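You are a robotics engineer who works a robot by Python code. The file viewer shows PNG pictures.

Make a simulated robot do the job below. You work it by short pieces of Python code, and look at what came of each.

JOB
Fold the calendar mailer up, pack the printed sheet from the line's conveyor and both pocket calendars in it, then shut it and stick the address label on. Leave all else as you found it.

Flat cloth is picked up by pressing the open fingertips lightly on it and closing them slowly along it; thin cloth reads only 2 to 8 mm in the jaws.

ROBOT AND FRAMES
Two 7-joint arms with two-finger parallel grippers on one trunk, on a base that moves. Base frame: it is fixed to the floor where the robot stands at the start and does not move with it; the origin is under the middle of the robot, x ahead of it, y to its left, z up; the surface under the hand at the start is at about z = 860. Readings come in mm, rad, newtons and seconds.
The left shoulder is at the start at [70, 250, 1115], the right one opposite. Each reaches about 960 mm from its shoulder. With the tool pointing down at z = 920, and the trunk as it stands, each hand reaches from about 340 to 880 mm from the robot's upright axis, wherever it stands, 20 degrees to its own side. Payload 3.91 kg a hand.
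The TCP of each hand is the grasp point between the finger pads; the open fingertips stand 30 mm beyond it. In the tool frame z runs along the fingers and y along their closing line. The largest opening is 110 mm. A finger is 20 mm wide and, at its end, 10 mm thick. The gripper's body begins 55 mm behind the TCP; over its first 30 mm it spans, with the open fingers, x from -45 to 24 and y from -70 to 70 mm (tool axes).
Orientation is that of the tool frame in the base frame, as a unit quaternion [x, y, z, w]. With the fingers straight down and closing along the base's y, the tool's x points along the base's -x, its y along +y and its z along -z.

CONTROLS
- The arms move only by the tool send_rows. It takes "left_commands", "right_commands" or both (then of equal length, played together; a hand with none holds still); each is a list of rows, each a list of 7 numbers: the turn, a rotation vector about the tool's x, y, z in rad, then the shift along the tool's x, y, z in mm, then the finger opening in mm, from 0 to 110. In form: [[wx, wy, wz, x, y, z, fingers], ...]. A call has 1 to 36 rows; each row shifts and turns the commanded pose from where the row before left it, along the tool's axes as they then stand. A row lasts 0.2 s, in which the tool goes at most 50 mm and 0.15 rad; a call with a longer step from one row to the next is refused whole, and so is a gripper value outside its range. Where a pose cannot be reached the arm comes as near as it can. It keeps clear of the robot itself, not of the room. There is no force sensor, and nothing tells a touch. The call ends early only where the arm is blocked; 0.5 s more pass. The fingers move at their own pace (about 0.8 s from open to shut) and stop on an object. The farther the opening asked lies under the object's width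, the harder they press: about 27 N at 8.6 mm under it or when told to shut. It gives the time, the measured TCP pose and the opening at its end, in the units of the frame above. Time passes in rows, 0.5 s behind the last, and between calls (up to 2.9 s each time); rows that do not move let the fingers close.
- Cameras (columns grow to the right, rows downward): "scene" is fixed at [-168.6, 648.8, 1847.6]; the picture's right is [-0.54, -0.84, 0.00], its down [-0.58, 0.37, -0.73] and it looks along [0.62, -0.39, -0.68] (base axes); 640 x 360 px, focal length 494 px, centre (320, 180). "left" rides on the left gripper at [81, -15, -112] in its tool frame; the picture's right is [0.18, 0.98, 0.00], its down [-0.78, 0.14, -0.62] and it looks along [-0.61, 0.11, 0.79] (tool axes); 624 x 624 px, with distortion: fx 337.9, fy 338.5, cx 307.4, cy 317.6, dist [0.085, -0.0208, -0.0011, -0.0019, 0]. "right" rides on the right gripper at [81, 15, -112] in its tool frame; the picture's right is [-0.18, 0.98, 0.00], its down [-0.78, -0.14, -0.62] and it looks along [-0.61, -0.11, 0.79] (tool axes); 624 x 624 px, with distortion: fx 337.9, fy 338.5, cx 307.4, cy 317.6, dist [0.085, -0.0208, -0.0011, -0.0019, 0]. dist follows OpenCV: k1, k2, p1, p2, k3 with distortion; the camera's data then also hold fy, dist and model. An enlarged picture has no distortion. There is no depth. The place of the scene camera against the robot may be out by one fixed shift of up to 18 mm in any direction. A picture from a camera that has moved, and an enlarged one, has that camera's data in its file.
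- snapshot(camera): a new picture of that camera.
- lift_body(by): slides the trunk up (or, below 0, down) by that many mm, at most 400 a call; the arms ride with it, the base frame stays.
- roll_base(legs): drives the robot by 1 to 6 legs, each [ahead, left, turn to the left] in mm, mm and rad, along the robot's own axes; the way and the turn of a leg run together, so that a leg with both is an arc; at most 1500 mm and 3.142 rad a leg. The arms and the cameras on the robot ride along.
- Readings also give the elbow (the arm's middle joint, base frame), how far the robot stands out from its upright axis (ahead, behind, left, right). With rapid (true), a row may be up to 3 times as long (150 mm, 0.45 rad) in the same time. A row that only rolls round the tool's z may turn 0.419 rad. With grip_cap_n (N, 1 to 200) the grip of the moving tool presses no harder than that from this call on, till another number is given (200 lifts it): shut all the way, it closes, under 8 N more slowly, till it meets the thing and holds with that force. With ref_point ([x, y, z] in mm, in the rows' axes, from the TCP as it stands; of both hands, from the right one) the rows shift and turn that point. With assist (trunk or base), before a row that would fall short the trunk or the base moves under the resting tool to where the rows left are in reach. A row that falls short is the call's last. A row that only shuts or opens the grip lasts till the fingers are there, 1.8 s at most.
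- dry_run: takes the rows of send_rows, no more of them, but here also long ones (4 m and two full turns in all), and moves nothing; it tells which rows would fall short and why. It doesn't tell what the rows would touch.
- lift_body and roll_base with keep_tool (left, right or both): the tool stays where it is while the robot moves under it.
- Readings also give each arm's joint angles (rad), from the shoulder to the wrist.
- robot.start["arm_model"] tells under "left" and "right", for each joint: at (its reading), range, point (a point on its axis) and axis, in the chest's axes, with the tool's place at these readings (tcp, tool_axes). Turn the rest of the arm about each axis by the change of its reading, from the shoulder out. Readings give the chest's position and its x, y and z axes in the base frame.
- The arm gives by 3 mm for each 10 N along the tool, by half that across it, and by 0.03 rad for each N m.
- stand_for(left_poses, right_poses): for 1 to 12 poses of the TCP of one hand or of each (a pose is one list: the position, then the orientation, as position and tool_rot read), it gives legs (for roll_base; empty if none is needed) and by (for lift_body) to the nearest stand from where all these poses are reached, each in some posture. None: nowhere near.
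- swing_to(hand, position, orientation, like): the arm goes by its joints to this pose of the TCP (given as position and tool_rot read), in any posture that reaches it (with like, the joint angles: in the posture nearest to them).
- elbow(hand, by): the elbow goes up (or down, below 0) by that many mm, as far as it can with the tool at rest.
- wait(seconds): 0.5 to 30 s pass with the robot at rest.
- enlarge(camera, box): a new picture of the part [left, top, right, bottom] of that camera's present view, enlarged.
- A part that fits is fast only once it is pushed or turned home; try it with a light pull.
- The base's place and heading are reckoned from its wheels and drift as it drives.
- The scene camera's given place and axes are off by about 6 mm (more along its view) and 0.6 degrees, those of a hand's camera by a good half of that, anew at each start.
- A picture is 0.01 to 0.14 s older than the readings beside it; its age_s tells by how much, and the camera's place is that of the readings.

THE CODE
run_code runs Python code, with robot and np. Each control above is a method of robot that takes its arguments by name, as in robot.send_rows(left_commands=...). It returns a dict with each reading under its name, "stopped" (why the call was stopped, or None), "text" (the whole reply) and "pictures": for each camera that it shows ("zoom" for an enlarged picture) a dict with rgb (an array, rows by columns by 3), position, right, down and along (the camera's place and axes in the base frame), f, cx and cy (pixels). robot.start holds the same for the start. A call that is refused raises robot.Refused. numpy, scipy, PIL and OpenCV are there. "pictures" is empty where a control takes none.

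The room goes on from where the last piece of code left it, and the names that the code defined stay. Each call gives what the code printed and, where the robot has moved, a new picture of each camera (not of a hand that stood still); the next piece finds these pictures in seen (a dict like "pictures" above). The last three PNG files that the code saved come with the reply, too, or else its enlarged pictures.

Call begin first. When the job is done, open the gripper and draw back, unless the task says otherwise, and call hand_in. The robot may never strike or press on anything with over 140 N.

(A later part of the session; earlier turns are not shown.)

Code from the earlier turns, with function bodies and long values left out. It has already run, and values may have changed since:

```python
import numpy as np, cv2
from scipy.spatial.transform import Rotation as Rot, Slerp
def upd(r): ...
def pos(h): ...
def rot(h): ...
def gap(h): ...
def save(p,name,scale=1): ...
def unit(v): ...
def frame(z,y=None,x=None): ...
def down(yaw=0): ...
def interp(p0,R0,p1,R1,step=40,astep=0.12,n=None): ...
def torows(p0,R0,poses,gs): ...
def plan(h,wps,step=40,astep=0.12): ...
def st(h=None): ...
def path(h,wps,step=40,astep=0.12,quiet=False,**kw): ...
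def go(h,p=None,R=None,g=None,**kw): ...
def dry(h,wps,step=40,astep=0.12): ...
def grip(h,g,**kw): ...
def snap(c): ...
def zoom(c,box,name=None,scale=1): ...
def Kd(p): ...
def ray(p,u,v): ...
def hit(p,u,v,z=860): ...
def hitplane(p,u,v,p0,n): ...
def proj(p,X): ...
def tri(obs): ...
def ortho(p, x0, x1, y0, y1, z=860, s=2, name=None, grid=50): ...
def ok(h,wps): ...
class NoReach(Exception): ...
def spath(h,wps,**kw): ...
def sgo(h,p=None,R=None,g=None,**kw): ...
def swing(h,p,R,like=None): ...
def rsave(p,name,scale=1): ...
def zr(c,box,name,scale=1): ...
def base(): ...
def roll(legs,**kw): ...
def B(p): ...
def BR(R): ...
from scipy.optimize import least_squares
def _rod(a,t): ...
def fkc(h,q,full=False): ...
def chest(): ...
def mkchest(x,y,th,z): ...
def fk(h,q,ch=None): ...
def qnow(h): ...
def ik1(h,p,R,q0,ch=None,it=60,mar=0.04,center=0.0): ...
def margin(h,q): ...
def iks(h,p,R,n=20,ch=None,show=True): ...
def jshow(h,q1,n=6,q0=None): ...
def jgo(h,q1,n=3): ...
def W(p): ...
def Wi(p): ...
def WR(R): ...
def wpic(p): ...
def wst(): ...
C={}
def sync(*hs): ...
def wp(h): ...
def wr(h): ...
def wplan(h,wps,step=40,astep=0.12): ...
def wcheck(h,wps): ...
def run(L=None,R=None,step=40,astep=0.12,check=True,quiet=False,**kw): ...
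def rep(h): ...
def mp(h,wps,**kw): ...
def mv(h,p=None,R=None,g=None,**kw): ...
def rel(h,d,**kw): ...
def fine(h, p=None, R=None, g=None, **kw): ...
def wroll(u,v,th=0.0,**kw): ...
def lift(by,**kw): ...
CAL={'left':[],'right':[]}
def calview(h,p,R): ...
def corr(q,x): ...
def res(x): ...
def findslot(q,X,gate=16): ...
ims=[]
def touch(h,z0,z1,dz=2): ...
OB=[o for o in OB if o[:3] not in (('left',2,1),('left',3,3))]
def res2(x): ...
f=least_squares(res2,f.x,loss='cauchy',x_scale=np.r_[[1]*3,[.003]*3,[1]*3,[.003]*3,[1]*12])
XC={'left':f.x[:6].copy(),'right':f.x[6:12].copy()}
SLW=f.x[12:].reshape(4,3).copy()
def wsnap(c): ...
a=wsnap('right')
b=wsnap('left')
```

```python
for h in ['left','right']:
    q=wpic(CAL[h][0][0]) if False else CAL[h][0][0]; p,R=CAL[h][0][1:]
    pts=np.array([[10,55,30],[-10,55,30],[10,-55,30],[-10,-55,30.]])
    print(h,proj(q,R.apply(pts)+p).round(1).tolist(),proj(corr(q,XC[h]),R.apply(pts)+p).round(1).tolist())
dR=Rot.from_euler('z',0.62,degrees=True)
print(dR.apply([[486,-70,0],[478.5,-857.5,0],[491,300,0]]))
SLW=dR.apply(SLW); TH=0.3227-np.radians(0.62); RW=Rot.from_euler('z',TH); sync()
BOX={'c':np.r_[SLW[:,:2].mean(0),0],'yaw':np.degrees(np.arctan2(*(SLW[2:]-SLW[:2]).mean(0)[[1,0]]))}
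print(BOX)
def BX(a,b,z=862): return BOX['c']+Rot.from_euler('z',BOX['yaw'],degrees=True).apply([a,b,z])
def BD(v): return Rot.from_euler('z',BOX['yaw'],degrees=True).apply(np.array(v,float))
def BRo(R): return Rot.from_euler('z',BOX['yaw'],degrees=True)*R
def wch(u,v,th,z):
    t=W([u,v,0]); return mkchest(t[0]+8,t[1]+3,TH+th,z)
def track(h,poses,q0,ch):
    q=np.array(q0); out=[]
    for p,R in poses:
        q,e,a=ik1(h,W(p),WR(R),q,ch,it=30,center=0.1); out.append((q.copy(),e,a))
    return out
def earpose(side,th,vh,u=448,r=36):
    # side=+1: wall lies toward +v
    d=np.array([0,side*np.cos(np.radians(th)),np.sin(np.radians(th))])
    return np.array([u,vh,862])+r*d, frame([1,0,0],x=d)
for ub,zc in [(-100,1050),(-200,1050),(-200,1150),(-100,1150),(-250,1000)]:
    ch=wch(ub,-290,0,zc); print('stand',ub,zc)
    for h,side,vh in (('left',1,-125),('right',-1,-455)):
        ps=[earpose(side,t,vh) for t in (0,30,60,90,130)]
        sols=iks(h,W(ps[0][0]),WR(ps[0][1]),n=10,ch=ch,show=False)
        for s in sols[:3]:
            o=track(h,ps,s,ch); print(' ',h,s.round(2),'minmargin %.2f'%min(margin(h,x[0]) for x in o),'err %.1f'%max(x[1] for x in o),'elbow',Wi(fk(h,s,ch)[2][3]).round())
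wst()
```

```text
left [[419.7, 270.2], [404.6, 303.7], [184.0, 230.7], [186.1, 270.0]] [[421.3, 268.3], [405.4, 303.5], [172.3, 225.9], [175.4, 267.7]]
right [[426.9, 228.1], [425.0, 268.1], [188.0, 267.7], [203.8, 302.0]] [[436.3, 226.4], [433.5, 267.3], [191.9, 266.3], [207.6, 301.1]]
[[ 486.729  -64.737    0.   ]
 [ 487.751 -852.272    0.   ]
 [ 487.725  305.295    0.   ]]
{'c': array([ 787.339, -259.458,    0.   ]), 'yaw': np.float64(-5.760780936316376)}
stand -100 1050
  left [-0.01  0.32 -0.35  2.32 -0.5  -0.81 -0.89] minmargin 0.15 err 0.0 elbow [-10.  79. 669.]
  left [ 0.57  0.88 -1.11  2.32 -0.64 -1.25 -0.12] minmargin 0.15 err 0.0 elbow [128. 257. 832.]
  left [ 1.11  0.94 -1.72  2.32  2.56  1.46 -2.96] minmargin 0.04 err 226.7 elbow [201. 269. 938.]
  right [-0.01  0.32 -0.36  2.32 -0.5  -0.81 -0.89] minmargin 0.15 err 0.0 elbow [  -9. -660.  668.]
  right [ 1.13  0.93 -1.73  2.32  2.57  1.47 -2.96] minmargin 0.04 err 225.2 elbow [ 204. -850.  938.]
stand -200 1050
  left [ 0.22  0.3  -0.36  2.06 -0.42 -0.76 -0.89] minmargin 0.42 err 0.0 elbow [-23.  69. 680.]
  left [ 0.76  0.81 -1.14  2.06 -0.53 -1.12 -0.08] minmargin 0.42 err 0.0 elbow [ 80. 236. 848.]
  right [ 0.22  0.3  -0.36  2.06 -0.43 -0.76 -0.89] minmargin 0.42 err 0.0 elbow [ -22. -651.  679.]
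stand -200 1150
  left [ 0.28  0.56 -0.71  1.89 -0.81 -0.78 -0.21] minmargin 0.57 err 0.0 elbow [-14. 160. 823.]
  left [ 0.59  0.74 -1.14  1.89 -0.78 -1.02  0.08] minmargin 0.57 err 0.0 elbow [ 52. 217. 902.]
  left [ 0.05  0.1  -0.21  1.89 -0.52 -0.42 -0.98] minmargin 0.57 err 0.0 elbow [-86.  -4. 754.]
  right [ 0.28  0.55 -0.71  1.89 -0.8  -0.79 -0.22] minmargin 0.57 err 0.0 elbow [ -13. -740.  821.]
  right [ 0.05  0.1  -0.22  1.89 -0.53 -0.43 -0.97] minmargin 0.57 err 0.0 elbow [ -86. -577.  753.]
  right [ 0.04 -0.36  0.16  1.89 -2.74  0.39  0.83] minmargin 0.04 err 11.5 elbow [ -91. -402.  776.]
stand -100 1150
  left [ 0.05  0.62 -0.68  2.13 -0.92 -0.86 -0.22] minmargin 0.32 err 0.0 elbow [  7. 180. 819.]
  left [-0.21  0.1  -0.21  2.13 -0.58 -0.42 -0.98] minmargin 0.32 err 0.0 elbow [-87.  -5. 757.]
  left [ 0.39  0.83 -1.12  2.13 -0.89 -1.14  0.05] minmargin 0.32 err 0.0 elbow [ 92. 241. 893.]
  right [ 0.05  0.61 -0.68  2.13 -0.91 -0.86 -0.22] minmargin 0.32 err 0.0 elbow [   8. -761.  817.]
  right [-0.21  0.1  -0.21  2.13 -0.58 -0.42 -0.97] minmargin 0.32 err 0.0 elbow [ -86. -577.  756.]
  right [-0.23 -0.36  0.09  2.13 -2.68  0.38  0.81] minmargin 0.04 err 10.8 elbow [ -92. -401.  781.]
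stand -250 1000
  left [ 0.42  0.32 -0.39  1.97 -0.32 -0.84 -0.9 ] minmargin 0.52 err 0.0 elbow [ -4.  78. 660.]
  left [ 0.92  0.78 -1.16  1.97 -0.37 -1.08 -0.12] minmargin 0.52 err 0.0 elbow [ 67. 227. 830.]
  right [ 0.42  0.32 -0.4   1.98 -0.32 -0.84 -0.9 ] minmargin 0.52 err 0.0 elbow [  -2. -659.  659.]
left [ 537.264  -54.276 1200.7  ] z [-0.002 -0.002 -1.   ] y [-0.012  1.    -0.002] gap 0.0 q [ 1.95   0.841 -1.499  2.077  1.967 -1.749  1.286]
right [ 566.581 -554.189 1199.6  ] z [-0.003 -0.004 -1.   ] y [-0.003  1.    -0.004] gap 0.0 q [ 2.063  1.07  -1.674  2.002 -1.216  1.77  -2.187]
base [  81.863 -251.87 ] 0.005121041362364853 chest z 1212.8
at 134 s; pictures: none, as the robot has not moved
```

```python
def drag2(aL,aR,c1,yaw1,RL=None,RR=None,zp=890.5,n=8,zup=930):
    RL=RL or down(0); RR=RR or down(0)
    c0,y0=BOX['c'].copy(),BOX['yaw']
    run(L=[(BX(*aL,zup),BRo(RL),0)],R=[(BX(*aR,zup),BRo(RR),0)]); sync()
    run(L=[(BX(*aL,900),BRo(RL))],R=[(BX(*aR,900),BRo(RR))],quiet=True)
    run(L=[(BX(*aL,zp),BRo(RL))],R=[(BX(*aR,zp),BRo(RR))],step=4)
    L=[];Rr=[]
    for i in range(1,n+1):
        BOX['c']=c0+(np.r_[c1,0]-c0)*i/n; BOX['yaw']=y0+(yaw1-y0)*i/n
        L.append((BX(*aL,zp),BRo(RL))); Rr.append((BX(*aR,zp),BRo(RR)))
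    run(L=L,R=Rr)
    run(L=[(BX(*aL,zup),None)],R=[(BX(*aR,zup),None)]); sync()
run(L=[(BX(-80,80,1000),BRo(down(0)))],R=[(BX(-80,-300,1000),BRo(down(0)))])
drag2((-80,80),(-80,-300),[742,-295],0)
run(L=[([500,-150,1130],down(0),110)],R=[([500,-470,1130],down(0),110)]); sync()
a=wsnap('right'); b=wsnap('left')
ortho(a,400,720,-760,-250,z=862,s=2,name='a.png')
ortho(b,400,720,-400,50,z=862,s=2,name='b.png')
```

```text
left [ 717.6 -173.1  998.4] err [ 1.8 -1.3 -1.6] aerr [ 0.002 -0.002  0.003] gap 0.0 t 136.5
right [ 679.2 -547.3  998.2] err [ 1.6  2.6 -1.8] aerr [-0.    -0.002  0.007] gap 0.0 t 136.5
left [ 718.2 -175.5  929.3] err [ 2.4 -3.7 -0.7] aerr [ 0.004 -0.003  0.003] gap 0.0 t 137.3
right [ 679.8 -546.2  930.5] err [2.2 3.7 0.5] aerr [-0.002  0.     0.007] gap 0.0 t 137.3
left [ 715.6 -168.4  892. ] err [-0.1  3.4  1.5] aerr [-0.007 -0.005 -0.003] gap 0.0 t 138.7
right [ 676.7 -549.4  893.1] err [-1.   0.5  2.6] aerr [-0.001 -0.004  0.001] gap 0.0 t 138.7
left [ 661.2 -212.4  892.6] err [-0.8  2.6  2.1] aerr [-0.004  0.003 -0.003] gap 0.0 t 140.8
right [ 661.3 -594.5  893.4] err [-0.7  0.5  2.9] aerr [ 0.007 -0.005  0.001] gap 0.0 t 140.8
left [ 661.7 -213.   931.1] err [-0.3  2.   1.1] aerr [-0.006  0.003 -0.001] gap 0.0 t 142.1
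right [ 662.5 -596.7  927. ] err [ 0.5 -1.7 -3. ] aerr [ 0.004 -0.001  0.001] gap 0.0 t 142.1
left [ 501.4 -148.8 1128.5] err [ 1.4  1.2 -1.5] aerr [-0.001 -0.004 -0.003] gap 109.9 t 144.2
right [ 500.6 -467.9 1129.9] err [ 0.6  2.1 -0.1] aerr [-0.001 -0.006  0.001] gap 110.1 t 144.2
at 144 s; pictures: scene, right, left, a.png, b.png
```

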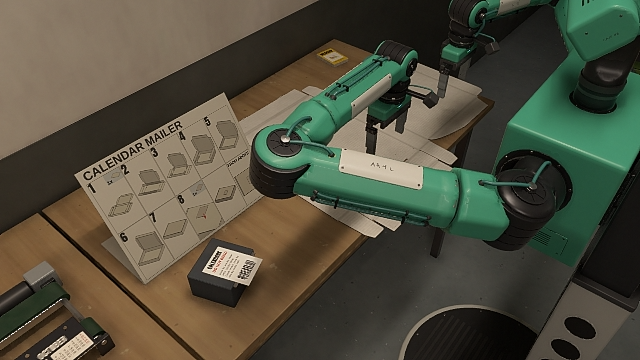

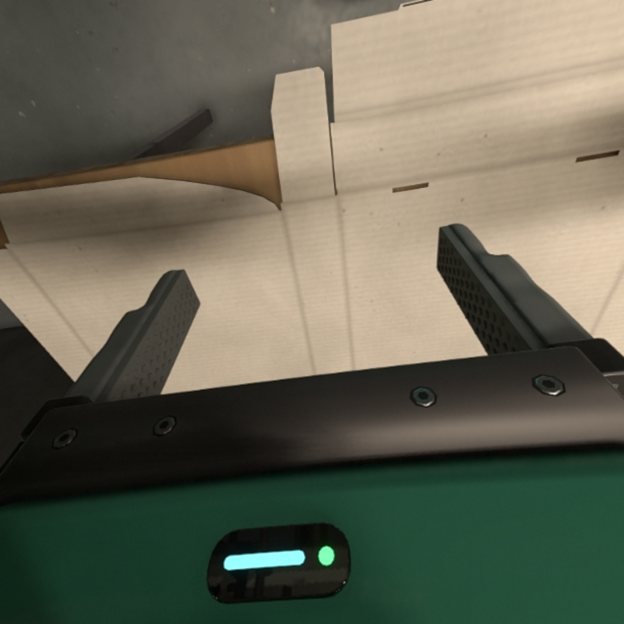

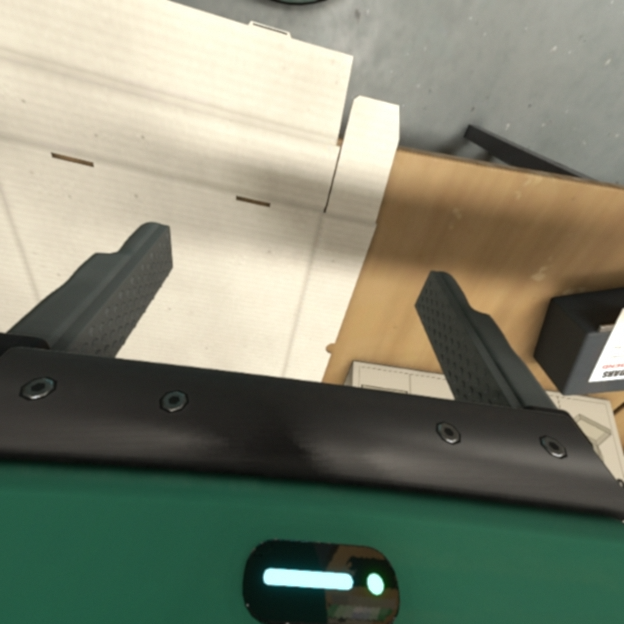

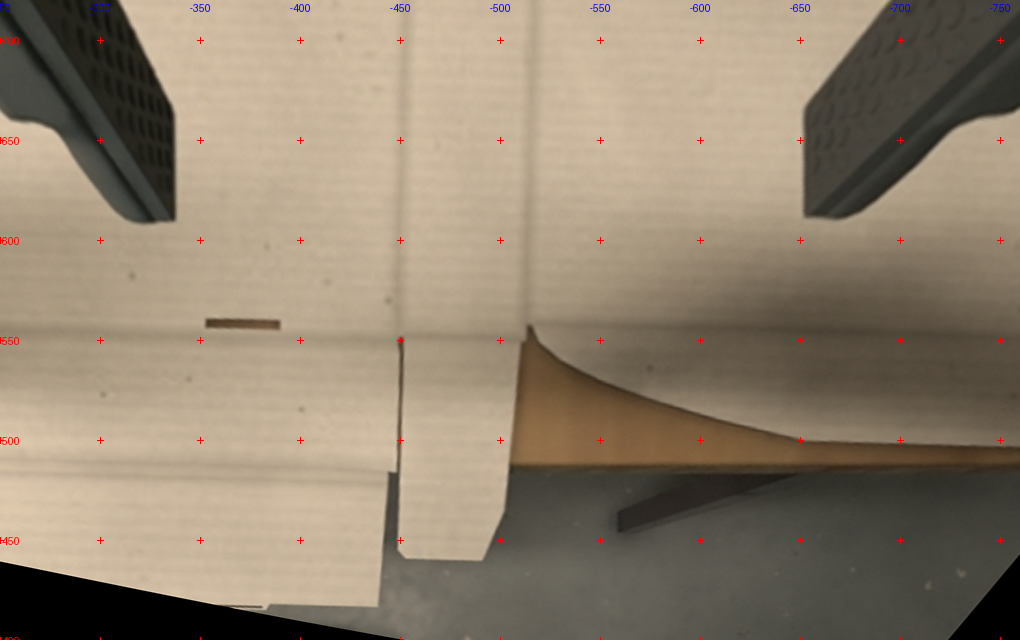

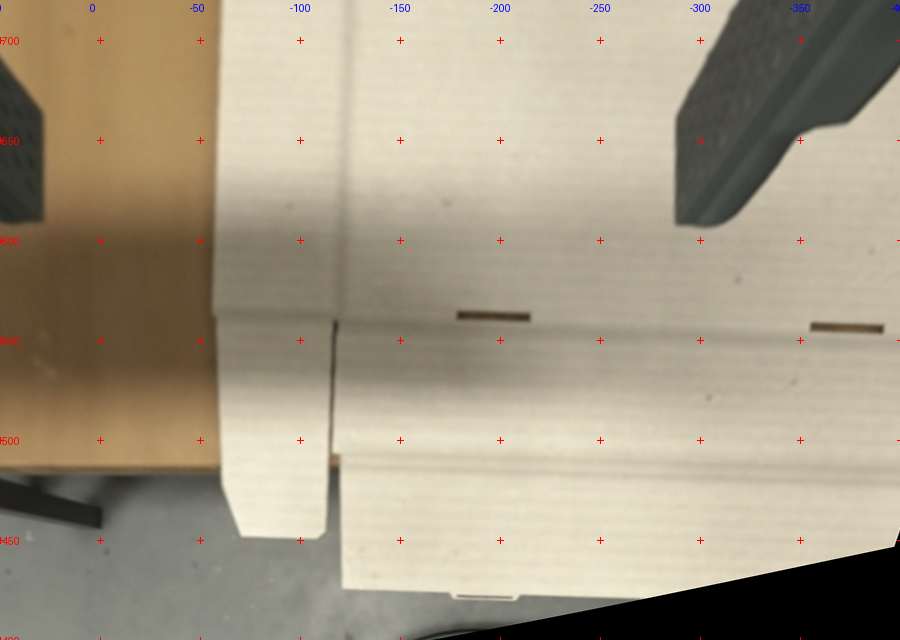

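```python
BOX['c']=np.array([754.5,-290,0]); BOX['yaw']=-1.5
wroll(-170,-290); lift(-50); wst()
lib7=r'''
def wik(h,p,R,q0=None,center=0.1,ch=None):
    q,e,a=ik1(h,W(p),WR(R),qnow(h) if q0 is None else q0,ch,center=center)
    if e>2 or a>0.01: print('ik miss',e,a)
    return q
def wiks(h,p,R,n=20,ch=None):
    out=iks(h,W(p),WR(R),n=n,ch=ch,show=False)
    for q in out: print(np.round(q,2),'m %.2f'%margin(h,q),'elbow',np.round(Wi(fk(h,q,ch)[2][3])),'wrist',np.round(Wi(fk(h,q,ch)[2][5])))
    return out
def jshow(h,q1,n=6,q0=None):
    q0=qnow(h) if q0 is None else np.array(q0)
    for i in range(n+1):
        q=q0+(np.array(q1)-q0)*i/n; p,R,pts=fk(h,q)
        print(i,'tcp',np.round(Wi(p)),'z',np.round(Wi(R.apply([0,0,1])),2),'elbow',np.round(Wi(pts[3])),'wrist',np.round(Wi(pts[5])))
def jgo(h,q1,n=3):
    q0=qnow(h)
    for i in range(1,n+1):
        q=q0+(np.array(q1)-q0)*i/n; p,R,pts=fk(h,q)
        upd(robot.swing_to(hand=h,position=[float(x) for x in p],orientation=[float(x) for x in R.as_quat()],like=[float(x) for x in q]))
    sync(h); print(h,wp(h).round(1),'q',qnow(h))
'''
open('lib7.py','w').write(lib7); exec(lib7)
pl,Rl=earpose(1,0,-120,u=370); pr,Rr=earpose(-1,0,-450,u=370)
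ql=wik('left',pl+[0,0,40],Rl,[0.59,0.74,-1.14,1.89,-0.78,-1.02,0.08]); qr=wik('right',pr+[0,0,40],Rr,[0.59,0.74,-1.14,1.89,-0.78,-1.02,0.08])
print(ql,qr); jshow('left',ql); jshow('right',qr)
```

```text
base W [-169.738 -287.275] 0.005
chest z 1176.6
left [ 248.93 -187.32 1079.9 ] z [ 0.006 -0.001 -1.   ] y [ 0.001  1.    -0.001] gap 109.9 q [ 1.803  0.627 -1.531  2.194  1.819 -1.602  1.566]
right [ 249.102 -505.839 1080.6  ] z [ 0.004 -0.001 -1.   ] y [-0.006  1.    -0.001] gap 110.1 q [ 1.897  0.983 -1.63   2.288 -1.302  1.613 -1.833]
base [-169.612 -287.21 ] 0.005121041362364853 chest z 1176.6
[ 0.287  0.789 -0.968  2.169 -0.874 -1.069 -0.055] [ 0.278  0.782 -0.964  2.176 -0.879 -1.088 -0.069]
0 tcp [ 246. -188. 1082.] z [ 0.01  0.   -1.  ] elbow [ 224.  182. 1256.] wrist [ 244. -188. 1272.]
1 tcp [ 311. -204. 1033.] z [ 0.26 -0.15 -0.95] elbow [ 227.  191. 1174.] wrist [ 262. -175. 1214.]
2 tcp [ 366. -204.  994.] z [ 0.51 -0.23 -0.83] elbow [ 209.  200. 1095.] wrist [ 269. -161. 1152.]
3 tcp [ 403. -186.  963.] z [ 0.72 -0.22 -0.65] elbow [ 174.  209. 1025.] wrist [ 266. -144. 1087.]
4 tcp [ 418. -153.  938.] z [ 0.88 -0.14 -0.44] elbow [123. 218. 967.] wrist [ 250. -126. 1022.]
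5 tcp [ 406. -115.  917.] z [ 0.97 -0.05 -0.22] elbow [ 60. 226. 925.] wrist [ 221. -106.  959.]
6 tcp [370. -84. 902.] z [ 1. -0.  0.] elbow [ -9. 235. 900.] wrist [180. -84. 902.]
0 tcp [ 245. -507. 1083.] z [ 0.01 -0.   -1.  ] elbow [ 131. -859. 1251.] wrist [ 244. -507. 1273.]
1 tcp [ 239. -404. 1049.] z [-0.12  0.49 -0.87] elbow [ 154. -851. 1191.] wrist [ 261. -497. 1213.]
2 tcp [ 244. -327. 1054.] z [-0.12  0.85 -0.51] elbow [ 159. -842. 1124.] wrist [ 267. -489. 1151.]
3 tcp [ 279. -295. 1070.] z [ 0.09  0.99 -0.09] elbow [ 146. -834. 1056.] wrist [ 263. -483. 1087.]
4 tcp [ 335. -317. 1061.] z [0.46 0.86 0.2 ] elbow [ 113. -825.  991.] wrist [ 247. -481. 1023.]
5 tcp [ 378. -387. 1003.] z [0.84 0.5  0.22] elbow [  63. -817.  936.] wrist [ 219. -482.  961.]
6 tcp [ 370. -486.  902.] z [1. 0. 0.] elbow [  -3. -808.  895.] wrist [ 180. -486.  902.]
at 148 s; pictures: scene, right, left
```

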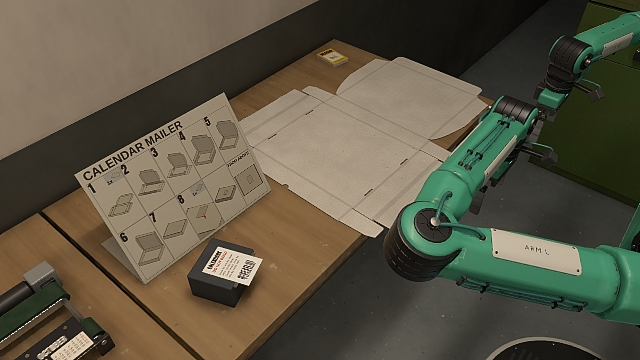

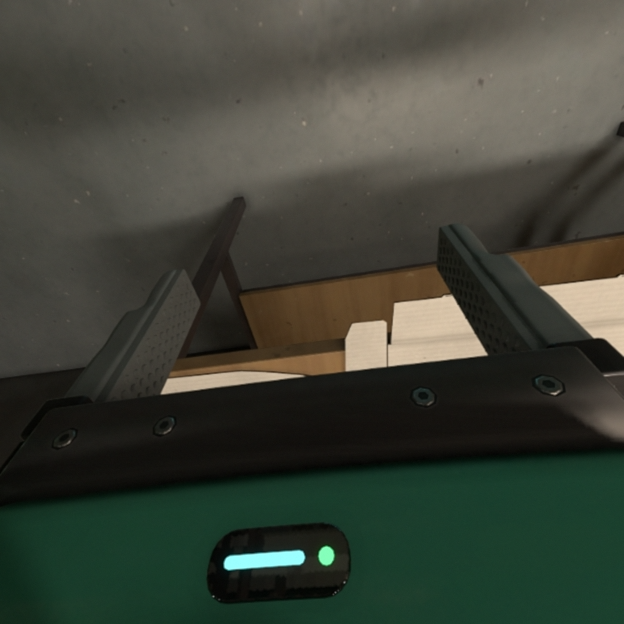

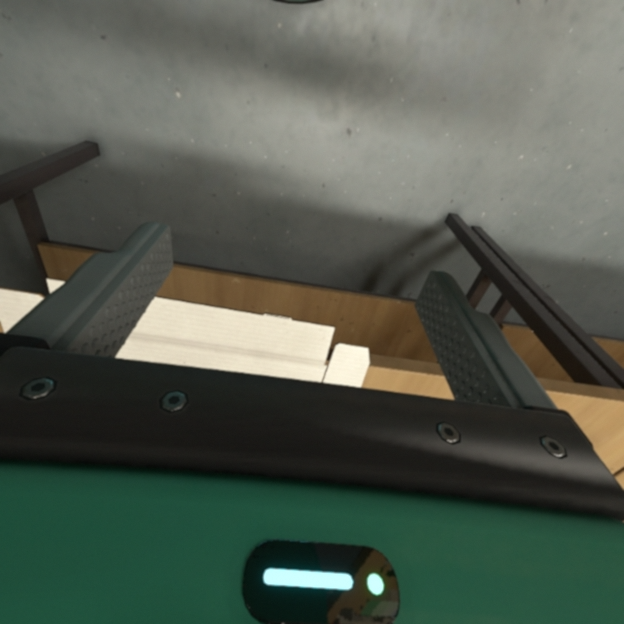

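```python
run(L=[(None,None,36)],R=[(None,None,36)],check=False,quiet=True)
ql=wik('left',pl+[-20,0,90],Rl,ql); qr=wik('right',pr+[-20,0,90],Rr,qr)
jgo('left',ql,3); jgo('right',qr,4)
def earp(side,th,a=-303,r=36):
    d=np.array([0,side*np.cos(np.radians(th)),np.sin(np.radians(th))])
    return BX(a,side*165,862)+BD(r*d), BRo(frame([1,0,0],x=d))
run(L=[earp(1,0,-370)],R=[earp(-1,0,-370)]); sync()
a=wsnap('right'); b=wsnap('left')
def mark(q,pts,name=None,rot=0,col=(255,0,0),scale=1,lines=False):
    im=q['rgb'].copy(); uv=proj(q,pts)
    if lines: cv2.polylines(im,[(uv*16).round().astype(np.int32)],False,col,1,cv2.LINE_AA,4)
    else:
        for u,v in uv: cv2.circle(im,(int(round(u*16)),int(round(v*16))),40,col,1,cv2.LINE_AA,4)
    im=np.rot90(im,rot).copy()
    if name: save(im,name,scale)
    return im
def earpts(side): return [BX(-308,side*171),BX(-308,side*209),BX(-281,side*219),BX(-198,side*225),BX(-198,side*166)]
save(np.concatenate([mark(b,earpts(1),rot=3),mark(a,earpts(-1),rot=1)],1),'a.png',1.2)
```

```text
left [350.2 -83.3 950.3] q [ 0.449  0.883 -1.11   2.321 -0.766 -1.232 -0.082]
Traceback (most recent call last):
  File "code39", line 4, in <module>
    jgo('left',ql,3); jgo('right',qr,4)
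                      ~~~^^^^^^^^^^^^^^
Refused: it found no way there; nothing moved
at 158 s; pictures: scene, right, left
```

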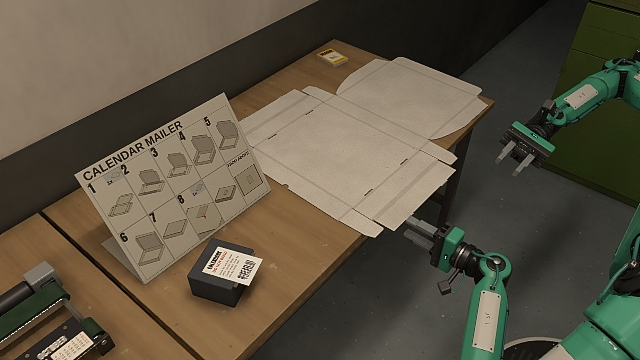

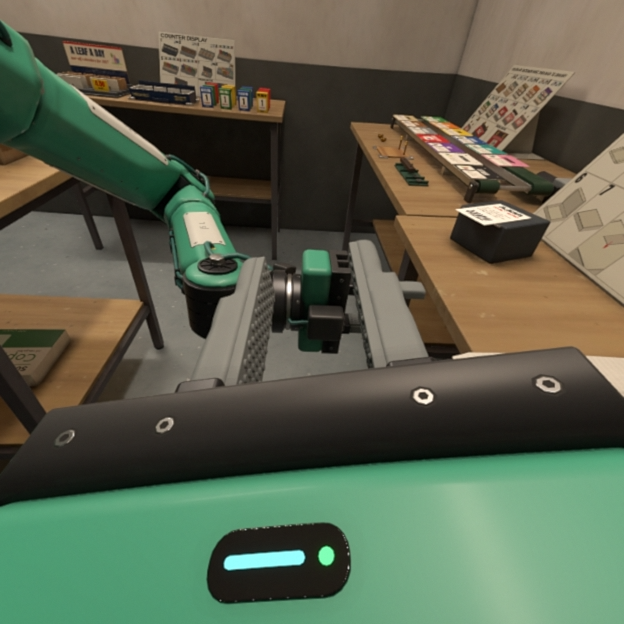

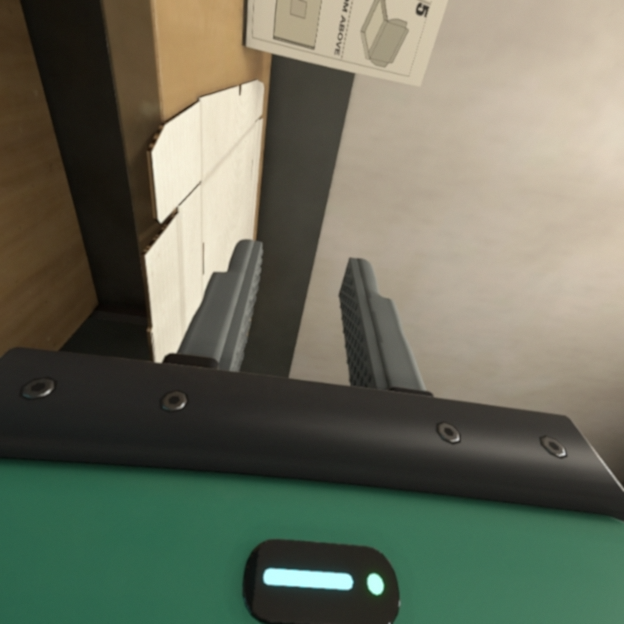

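```python
sync(); wst(); jshow('right',qr,4)
q0=qnow('right'); wps=[]
for i in range(1,7):
    p,R,_=fk('right',q0+(qr-q0)*i/6); wps.append((Wi(p),RW.inv()*R))
print(wcheck('right',wps))
```

```text
left [349.803 -83.988 950.9  ] z [ 1.    -0.001 -0.004] y [0.004 0.001 1.   ] gap 36.0 q [ 0.447  0.881 -1.093  2.334 -0.75  -1.232 -0.098]
right [ 243.383 -285.347 1095.3  ] z [ 0.021  1.    -0.008] y [ 0.97  -0.018  0.24 ] gap 35.5 q [ 1.239  0.901 -1.436  2.316 -0.576  0.155 -1.475]
base [-169.643 -287.306] 0.005121041362364853 chest z 1170.3
0 tcp [ 239. -287. 1098.] z [ 0.02  1.   -0.01] elbow [ 154. -839. 1087.] wrist [ 235. -477. 1099.]
1 tcp [ 286. -294. 1090.] z [0.33 0.93 0.16] elbow [ 135. -829. 1021.] wrist [ 222. -471. 1060.]
2 tcp [ 330. -333. 1064.] z [0.65 0.72 0.22] elbow [  97. -819.  961.] wrist [ 206. -470. 1021.]
3 tcp [ 356. -399. 1014.] z [0.9  0.4  0.16] elbow [  43. -810.  911.] wrist [ 185. -475.  983.]
4 tcp [ 349. -487.  946.] z [1. 0. 0.] elbow [ -25. -800.  875.] wrist [ 159. -486.  946.]
True
at 158 s; pictures: scene
```

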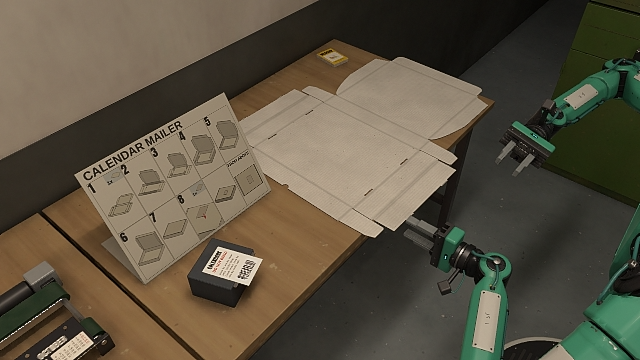

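```python
mp('right',wps); sync(); 
def earp(side,th,a=-303,r=36):
    d=np.array([0,side*np.cos(np.radians(th)),np.sin(np.radians(th))])
    return BX(a,side*165,862)+BD(r*d), BRo(frame([1,0,0],x=d))
run(L=[earp(1,0,-370)],R=[earp(-1,0,-370)]); sync(); wst()
a=wsnap('right'); b=wsnap('left')
def mark(q,pts,name=None,rot=0,col=(255,0,0),scale=1,lines=False):
    im=q['rgb'].copy(); uv=proj(q,pts)
    if lines: cv2.polylines(im,[(uv*16).round().astype(np.int32)],False,col,1,cv2.LINE_AA,4)
    else:
        for u,v in uv: cv2.circle(im,(int(round(u*16)),int(round(v*16))),40,col,1,cv2.LINE_AA,4)
    im=np.rot90(im,rot).copy()
    if name: save(im,name,scale)
    return im
def earpts(side): return [BX(-308,side*171),BX(-308,side*209),BX(-281,side*219),BX(-198,side*225),BX(-198,side*166)]
save(np.concatenate([mark(b,earpts(1),rot=1),mark(a,earpts(-1),rot=3)],1),'a.png',1.2)
```

```text
right [ 348.5 -486.3  945.4] err [-0.3  0.2 -0.8] aerr [0.003 0.    0.006] gap 35.5 t 162.9
left [389.9 -78.7 860.7] err [-0.   0.7 -1.3] aerr [ 0.003 -0.001  0.   ] gap 36.0 t 164.7
right [ 382.2 -483.4  862.7] err [ 2.8 -2.2  0.7] aerr [-0.     0.    -0.005] gap 35.5 t 164.7
left [389.851 -78.723 860.7  ] z [ 1.    -0.026  0.001] y [-0.001 -0.003  1.   ] gap 36.0 q [ 0.401  0.822 -1.122  2.059 -0.922 -1.066  0.108]
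right [ 382.208 -483.399  862.7  ] z [ 1.    -0.031  0.   ] y [ 0.  0. -1.] gap 35.5 q [-0.161  0.237 -0.337  2.082 -0.899 -0.527 -0.564]
base [-169.738 -287.275] 0.005121041362364853 chest z 1170.6
at 165 s; pictures: scene, right, left, a.png
```

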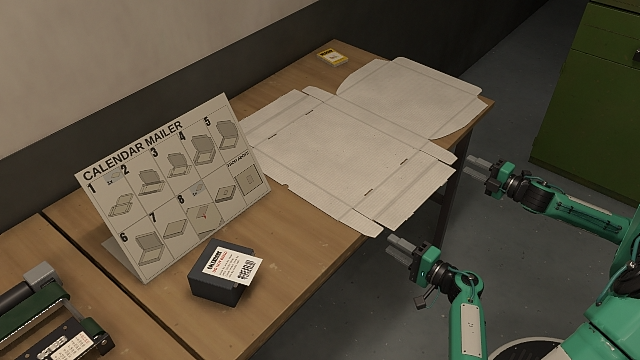

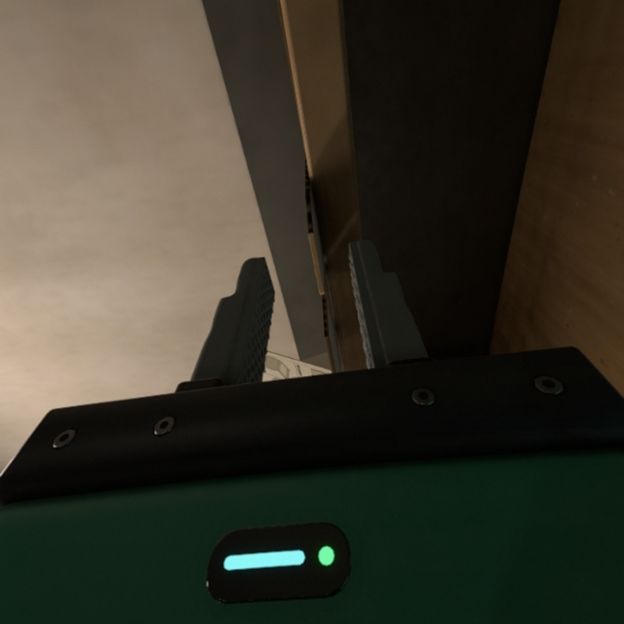

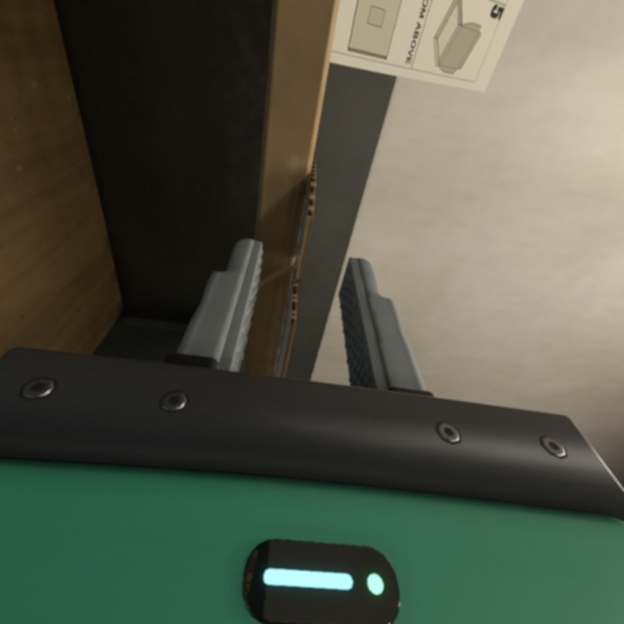

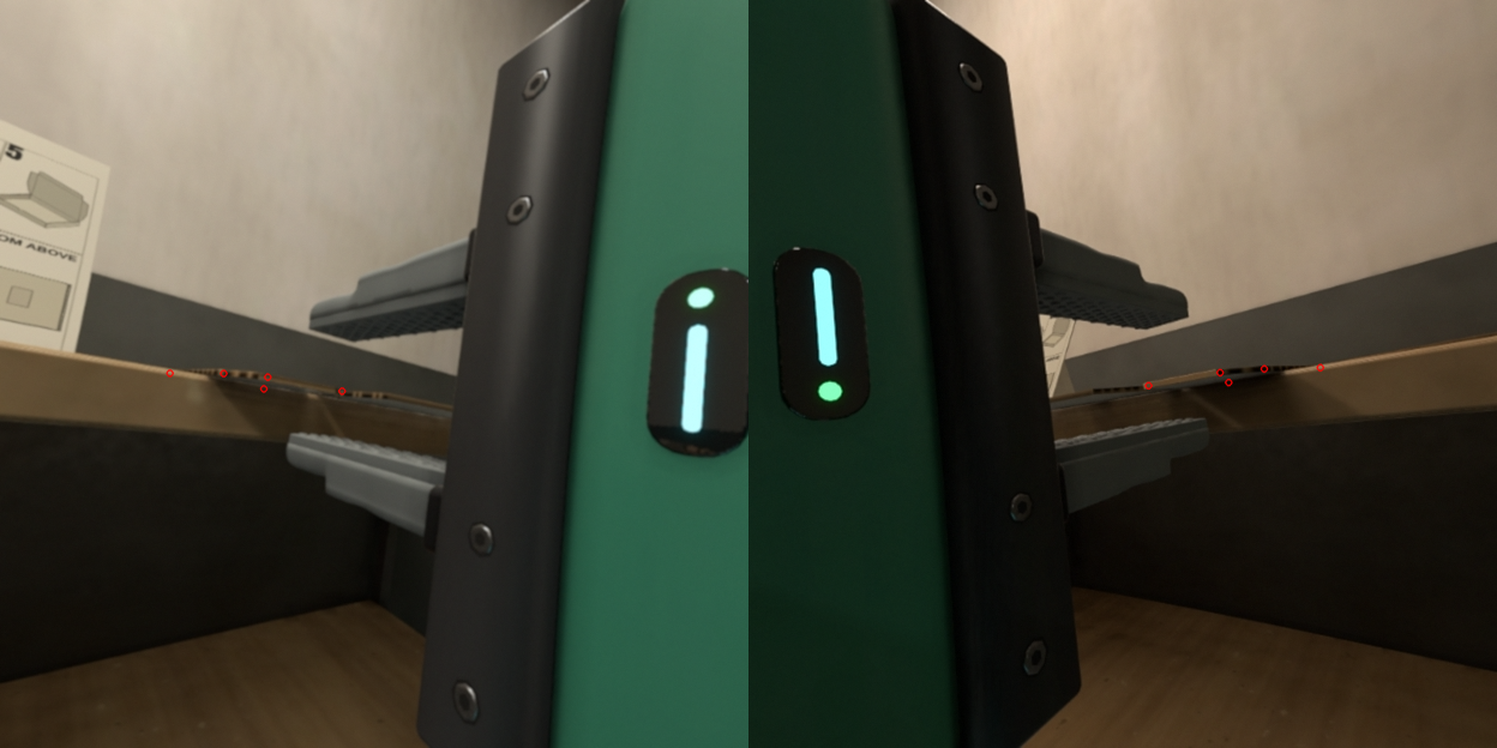

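```python
Rt=BRo(frame([0.9,0,-0.45],x=[0,0,1]))
run(L=[(BX(-370,190,930),None),(BX(-330,150,980),Rt)],R=[(BX(-370,-190,930),None),(BX(-330,-150,980),Rt)]); sync()
a=wsnap('right'); b=wsnap('left')
def slots(): return np.array([BX(-194.6,88.8,862.5),BX(-194.6,-88.8,862.5),BX(194.6,88.8,862.5),BX(194.6,-88.8,862.5)])
def meas(qs,gate=16):
    A=[];Bm=[]
    for q in qs:
        for j,X in enumerate(slots()):
            uv=findslot(q,X,gate)
            if uv is not None:
                P=hit(q,*uv,z=862.5); print(j,P.round(1),(P-X).round(1))
save(np.concatenate([mark(b,np.r_[earpts(1),slots()]),mark(a,np.r_[earpts(-1),slots()])],1)[:420],'a.png',1.2)
meas([a,b])
```

```text
left [ 429.1 -131.3  981.4] err [0.6 0.1 1.4] aerr [ 0.001  0.003 -0.   ] gap 36.0 t 168.7
right [ 417.5 -430.8  980.8] err [-3.2  0.5  0.8] aerr [-0.003  0.002 -0.002] gap 35.5 t 168.7
0 [ 564.2 -188.9  862.5] [1.9 7.3 0. ]
1 [ 559.3 -367.2  862.5] [1.7 6.5 0. ]
2 [ 951.3 -202.5  862.5] [-0.   3.8  0. ]
0 [ 563.8 -194.6  862.5] [1.5 1.5 0. ]
1 [ 557.9 -373.1  862.5] [0.3 0.6 0. ]
3 [ 944.4 -384.6  862.5] [-2.3 -0.8  0. ]
at 169 s; pictures: scene, right, left, a.png
```

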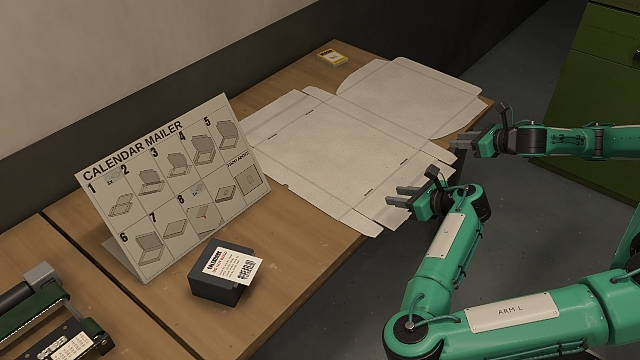

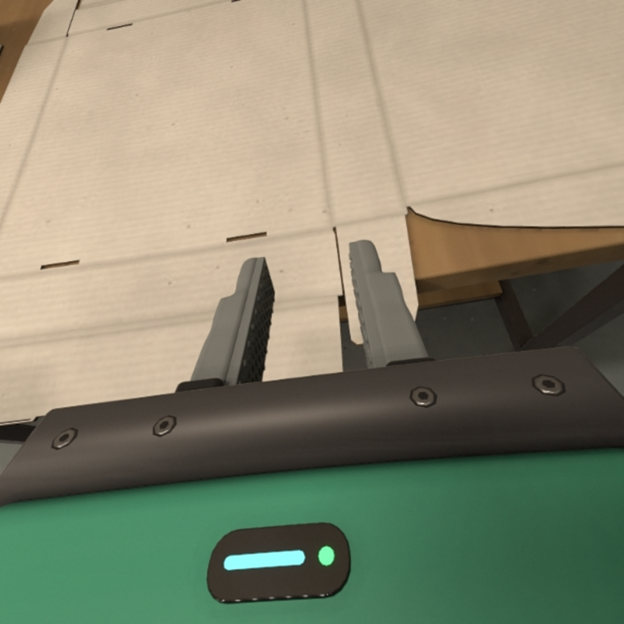

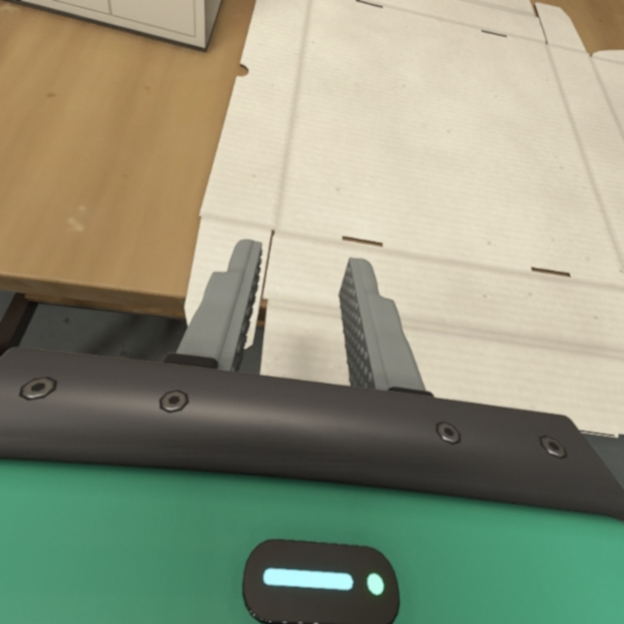

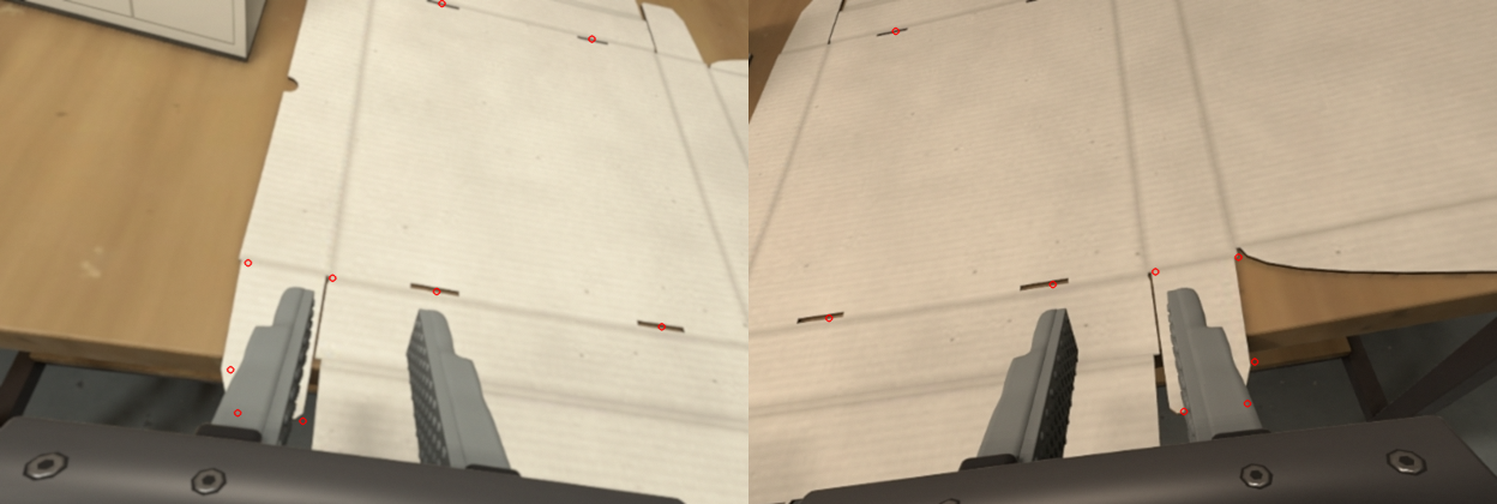

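```python
BOX['c']=np.array([755.5,-286.3,0]); BOX['yaw']=-1.6
aL,aR=-309,-300
run(L=[(BX(-370,190,930),earp(1,0)[1]),earp(1,0,-370)],R=[(BX(-370,-190,930),earp(-1,0)[1]),earp(-1,0,-370)],quiet=True); sync()
run(L=[earp(1,0,-350)],R=[earp(-1,0,-350)],quiet=True); sync()
run(L=[earp(1,0,aL)],R=[earp(-1,0,aR)],step=15)
run(L=[(None,None,0)],R=[(None,None,0)],check=False)
BOX['c']=np.array([742,-286.3,0]); BOX['yaw']=0
run(L=[earp(1,0,aL)],R=[earp(-1,0,aR)],step=4)
mp('left',[earp(1,t,aL) for t in np.arange(5,26,5)])
zoom('scene',[230,60,500,250],'a.png',1.6);
```

```text
left [453.5 -75.8 860.7] err [ 1.3  0.9 -1.3] aerr [ 0.    -0.005  0.   ] gap 36.0 t 176.0
right [ 451.  -478.4  861.6] err [ 1.   0.5 -0.4] aerr [ 0.     0.002 -0.005] gap 35.5 t 176.0
left [453.6 -75.9 860.7] err [ 1.3  0.8 -1.3] aerr [-0.001 -0.004  0.001] gap 2.1 t 176.7
right [ 450.7 -478.3  861.8] err [ 0.7  0.6 -0.2] aerr [-0.     0.003 -0.004] gap 2.3 t 176.7
left [435.3 -84.  862.9] err [2.3 1.3 0.9] aerr [ 0.003  0.004 -0.001] gap 2.1 t 178.4
right [ 441.9 -486.4  861.3] err [-0.1  0.9 -0.7] aerr [-0.001  0.001 -0.003] gap 2.3 t 178.4
left [435.3 -87.2 877.6] err [2.3 1.5 0.4] aerr [-0.012 -0.005  0.   ] gap 3.2 t 180.0
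at 180 s; pictures: scene, right, left, a.png
```

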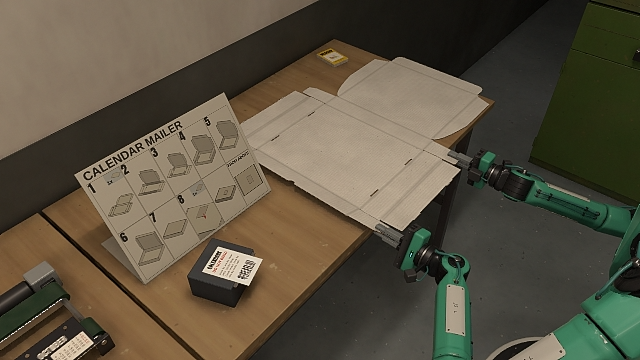

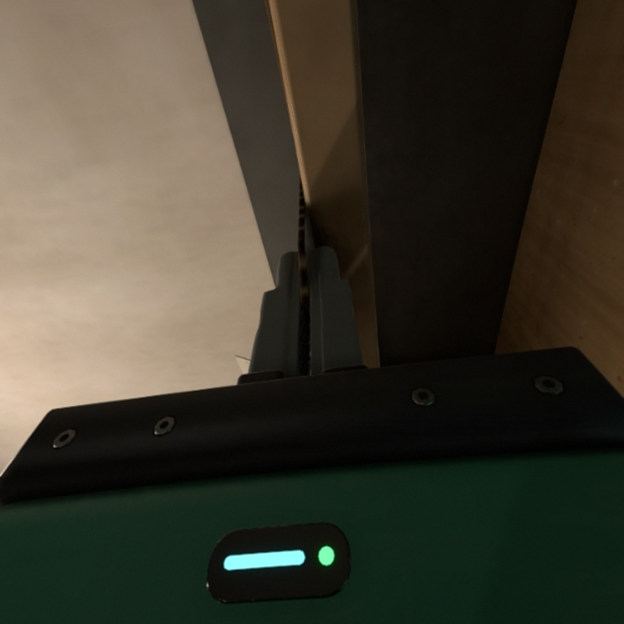

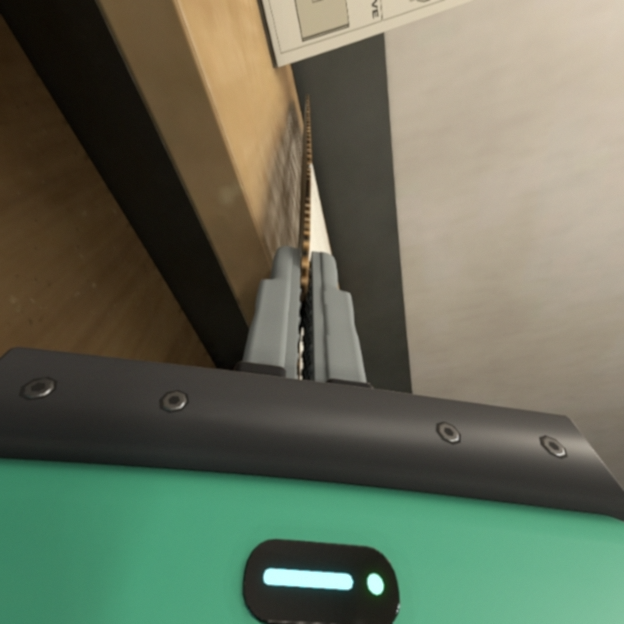

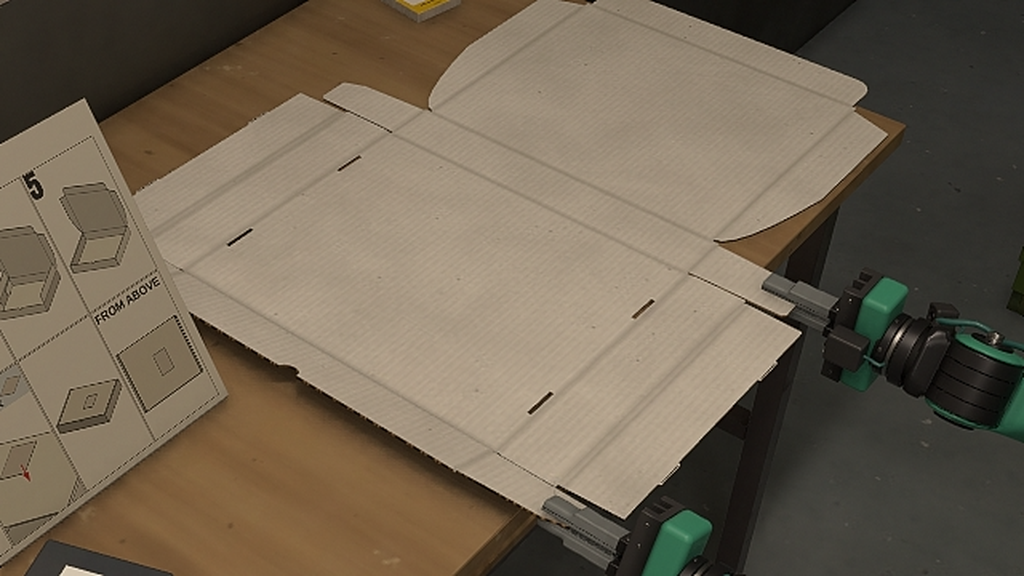

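```python
for t0 in (35,45,60):
    mp('left',[earp(1,t,aL) for t in (t0-5,t0)]); rep('right')
zoom('scene',[230,60,500,250],'a.png',1.6);
```

```text
left [434.5 -90.8 882.7] err [1.5 1.  0.1] aerr [-0.016 -0.003 -0.   ] gap 3.8 t 180.7
right [ 442.4 -488.7  862.7] err [ 0.4 -1.4  0.7] aerr [-0.002  0.005 -0.004] gap 2.3 t 180.7
left [433.4 -94.6 886.8] err [ 0.4  1.2 -0.7] aerr [-0.013 -0.002  0.002] gap 3.8 t 181.5
right [ 442.4 -488.9  862.7] err [ 0.4 -1.6  0.7] aerr [-0.002  0.005 -0.004] gap 2.3 t 181.5
left [ 434.9 -102.6  892. ] err [ 1.9  0.7 -1.2] aerr [-0.007  0.001  0.006] gap 3.9 t 182.5
right [ 442.3 -488.6  862.8] err [ 0.3 -1.3  0.8] aerr [ 0.001  0.004 -0.003] gap 2.3 t 182.5
at 182 s; pictures: scene, left, a.png
```

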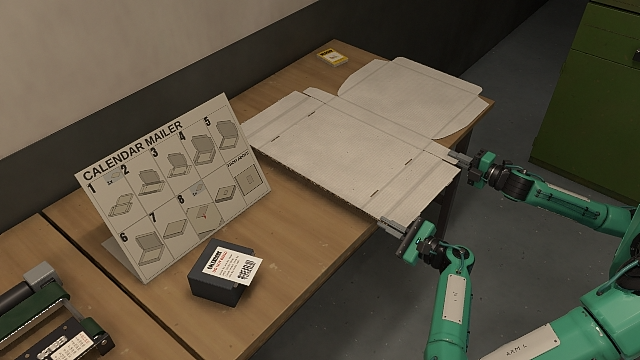

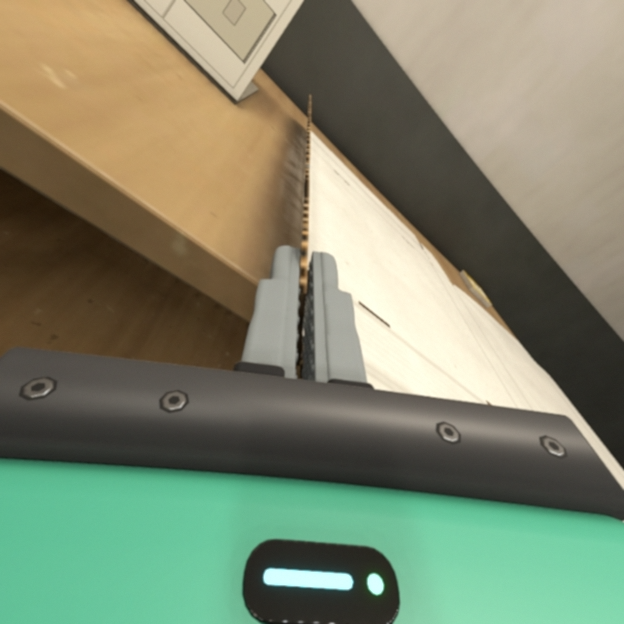

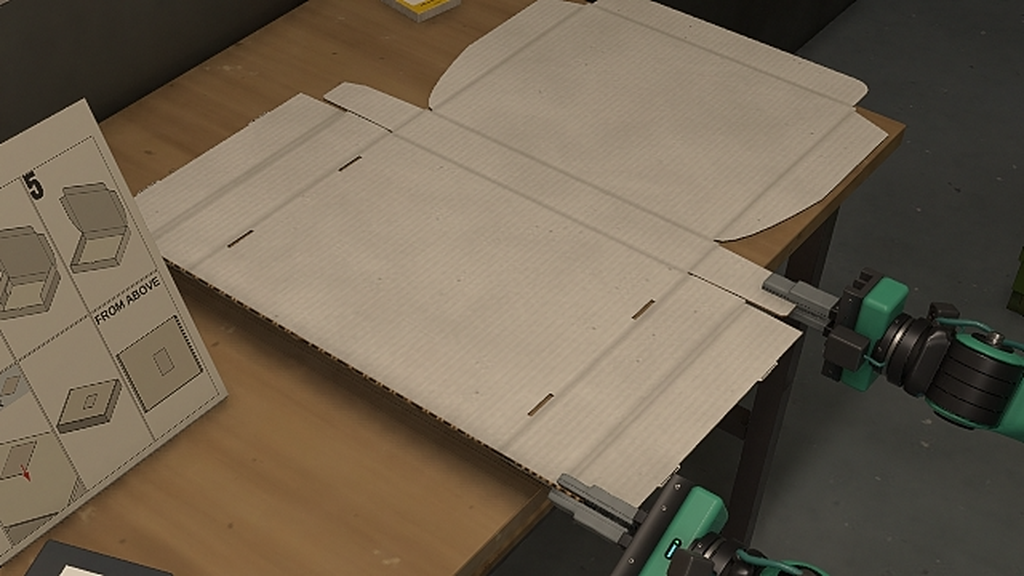

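```python
mp('left',[earp(1,t,aL) for t in np.arange(65,116,5)]); rep('right')
zoom('scene',[230,60,500,250],'a.png',1.6);
for t in (105,95,90,85,80):
    mp('left',[earp(1,t+2.5,aL),earp(1,t,aL)],quiet=True); print(t,end=' '); rep('left')
    if gap('left')<2.25: break
```

```text
left [ 433.3 -137.2  897.3] err [ 0.3 -0.7  2.7] aerr [-0.011 -0.008 -0.006] gap 2.7 t 185.1
right [ 442.1 -488.2  862.7] err [ 0.1 -0.9  0.7] aerr [-0.     0.005 -0.003] gap 2.3 t 185.1
105 left [ 433.4 -131.4  898.5] err [ 0.4 -0.8  1.7] aerr [-0.01  -0.006 -0.006] gap 2.4 t 186.1
95 left [ 434.2 -124.7  899.4] err [ 1.2 -0.3  1.5] aerr [-0.01  -0.006 -0.015] gap 2.1 t 187.1
at 187 s; pictures: scene, left, a.png
```

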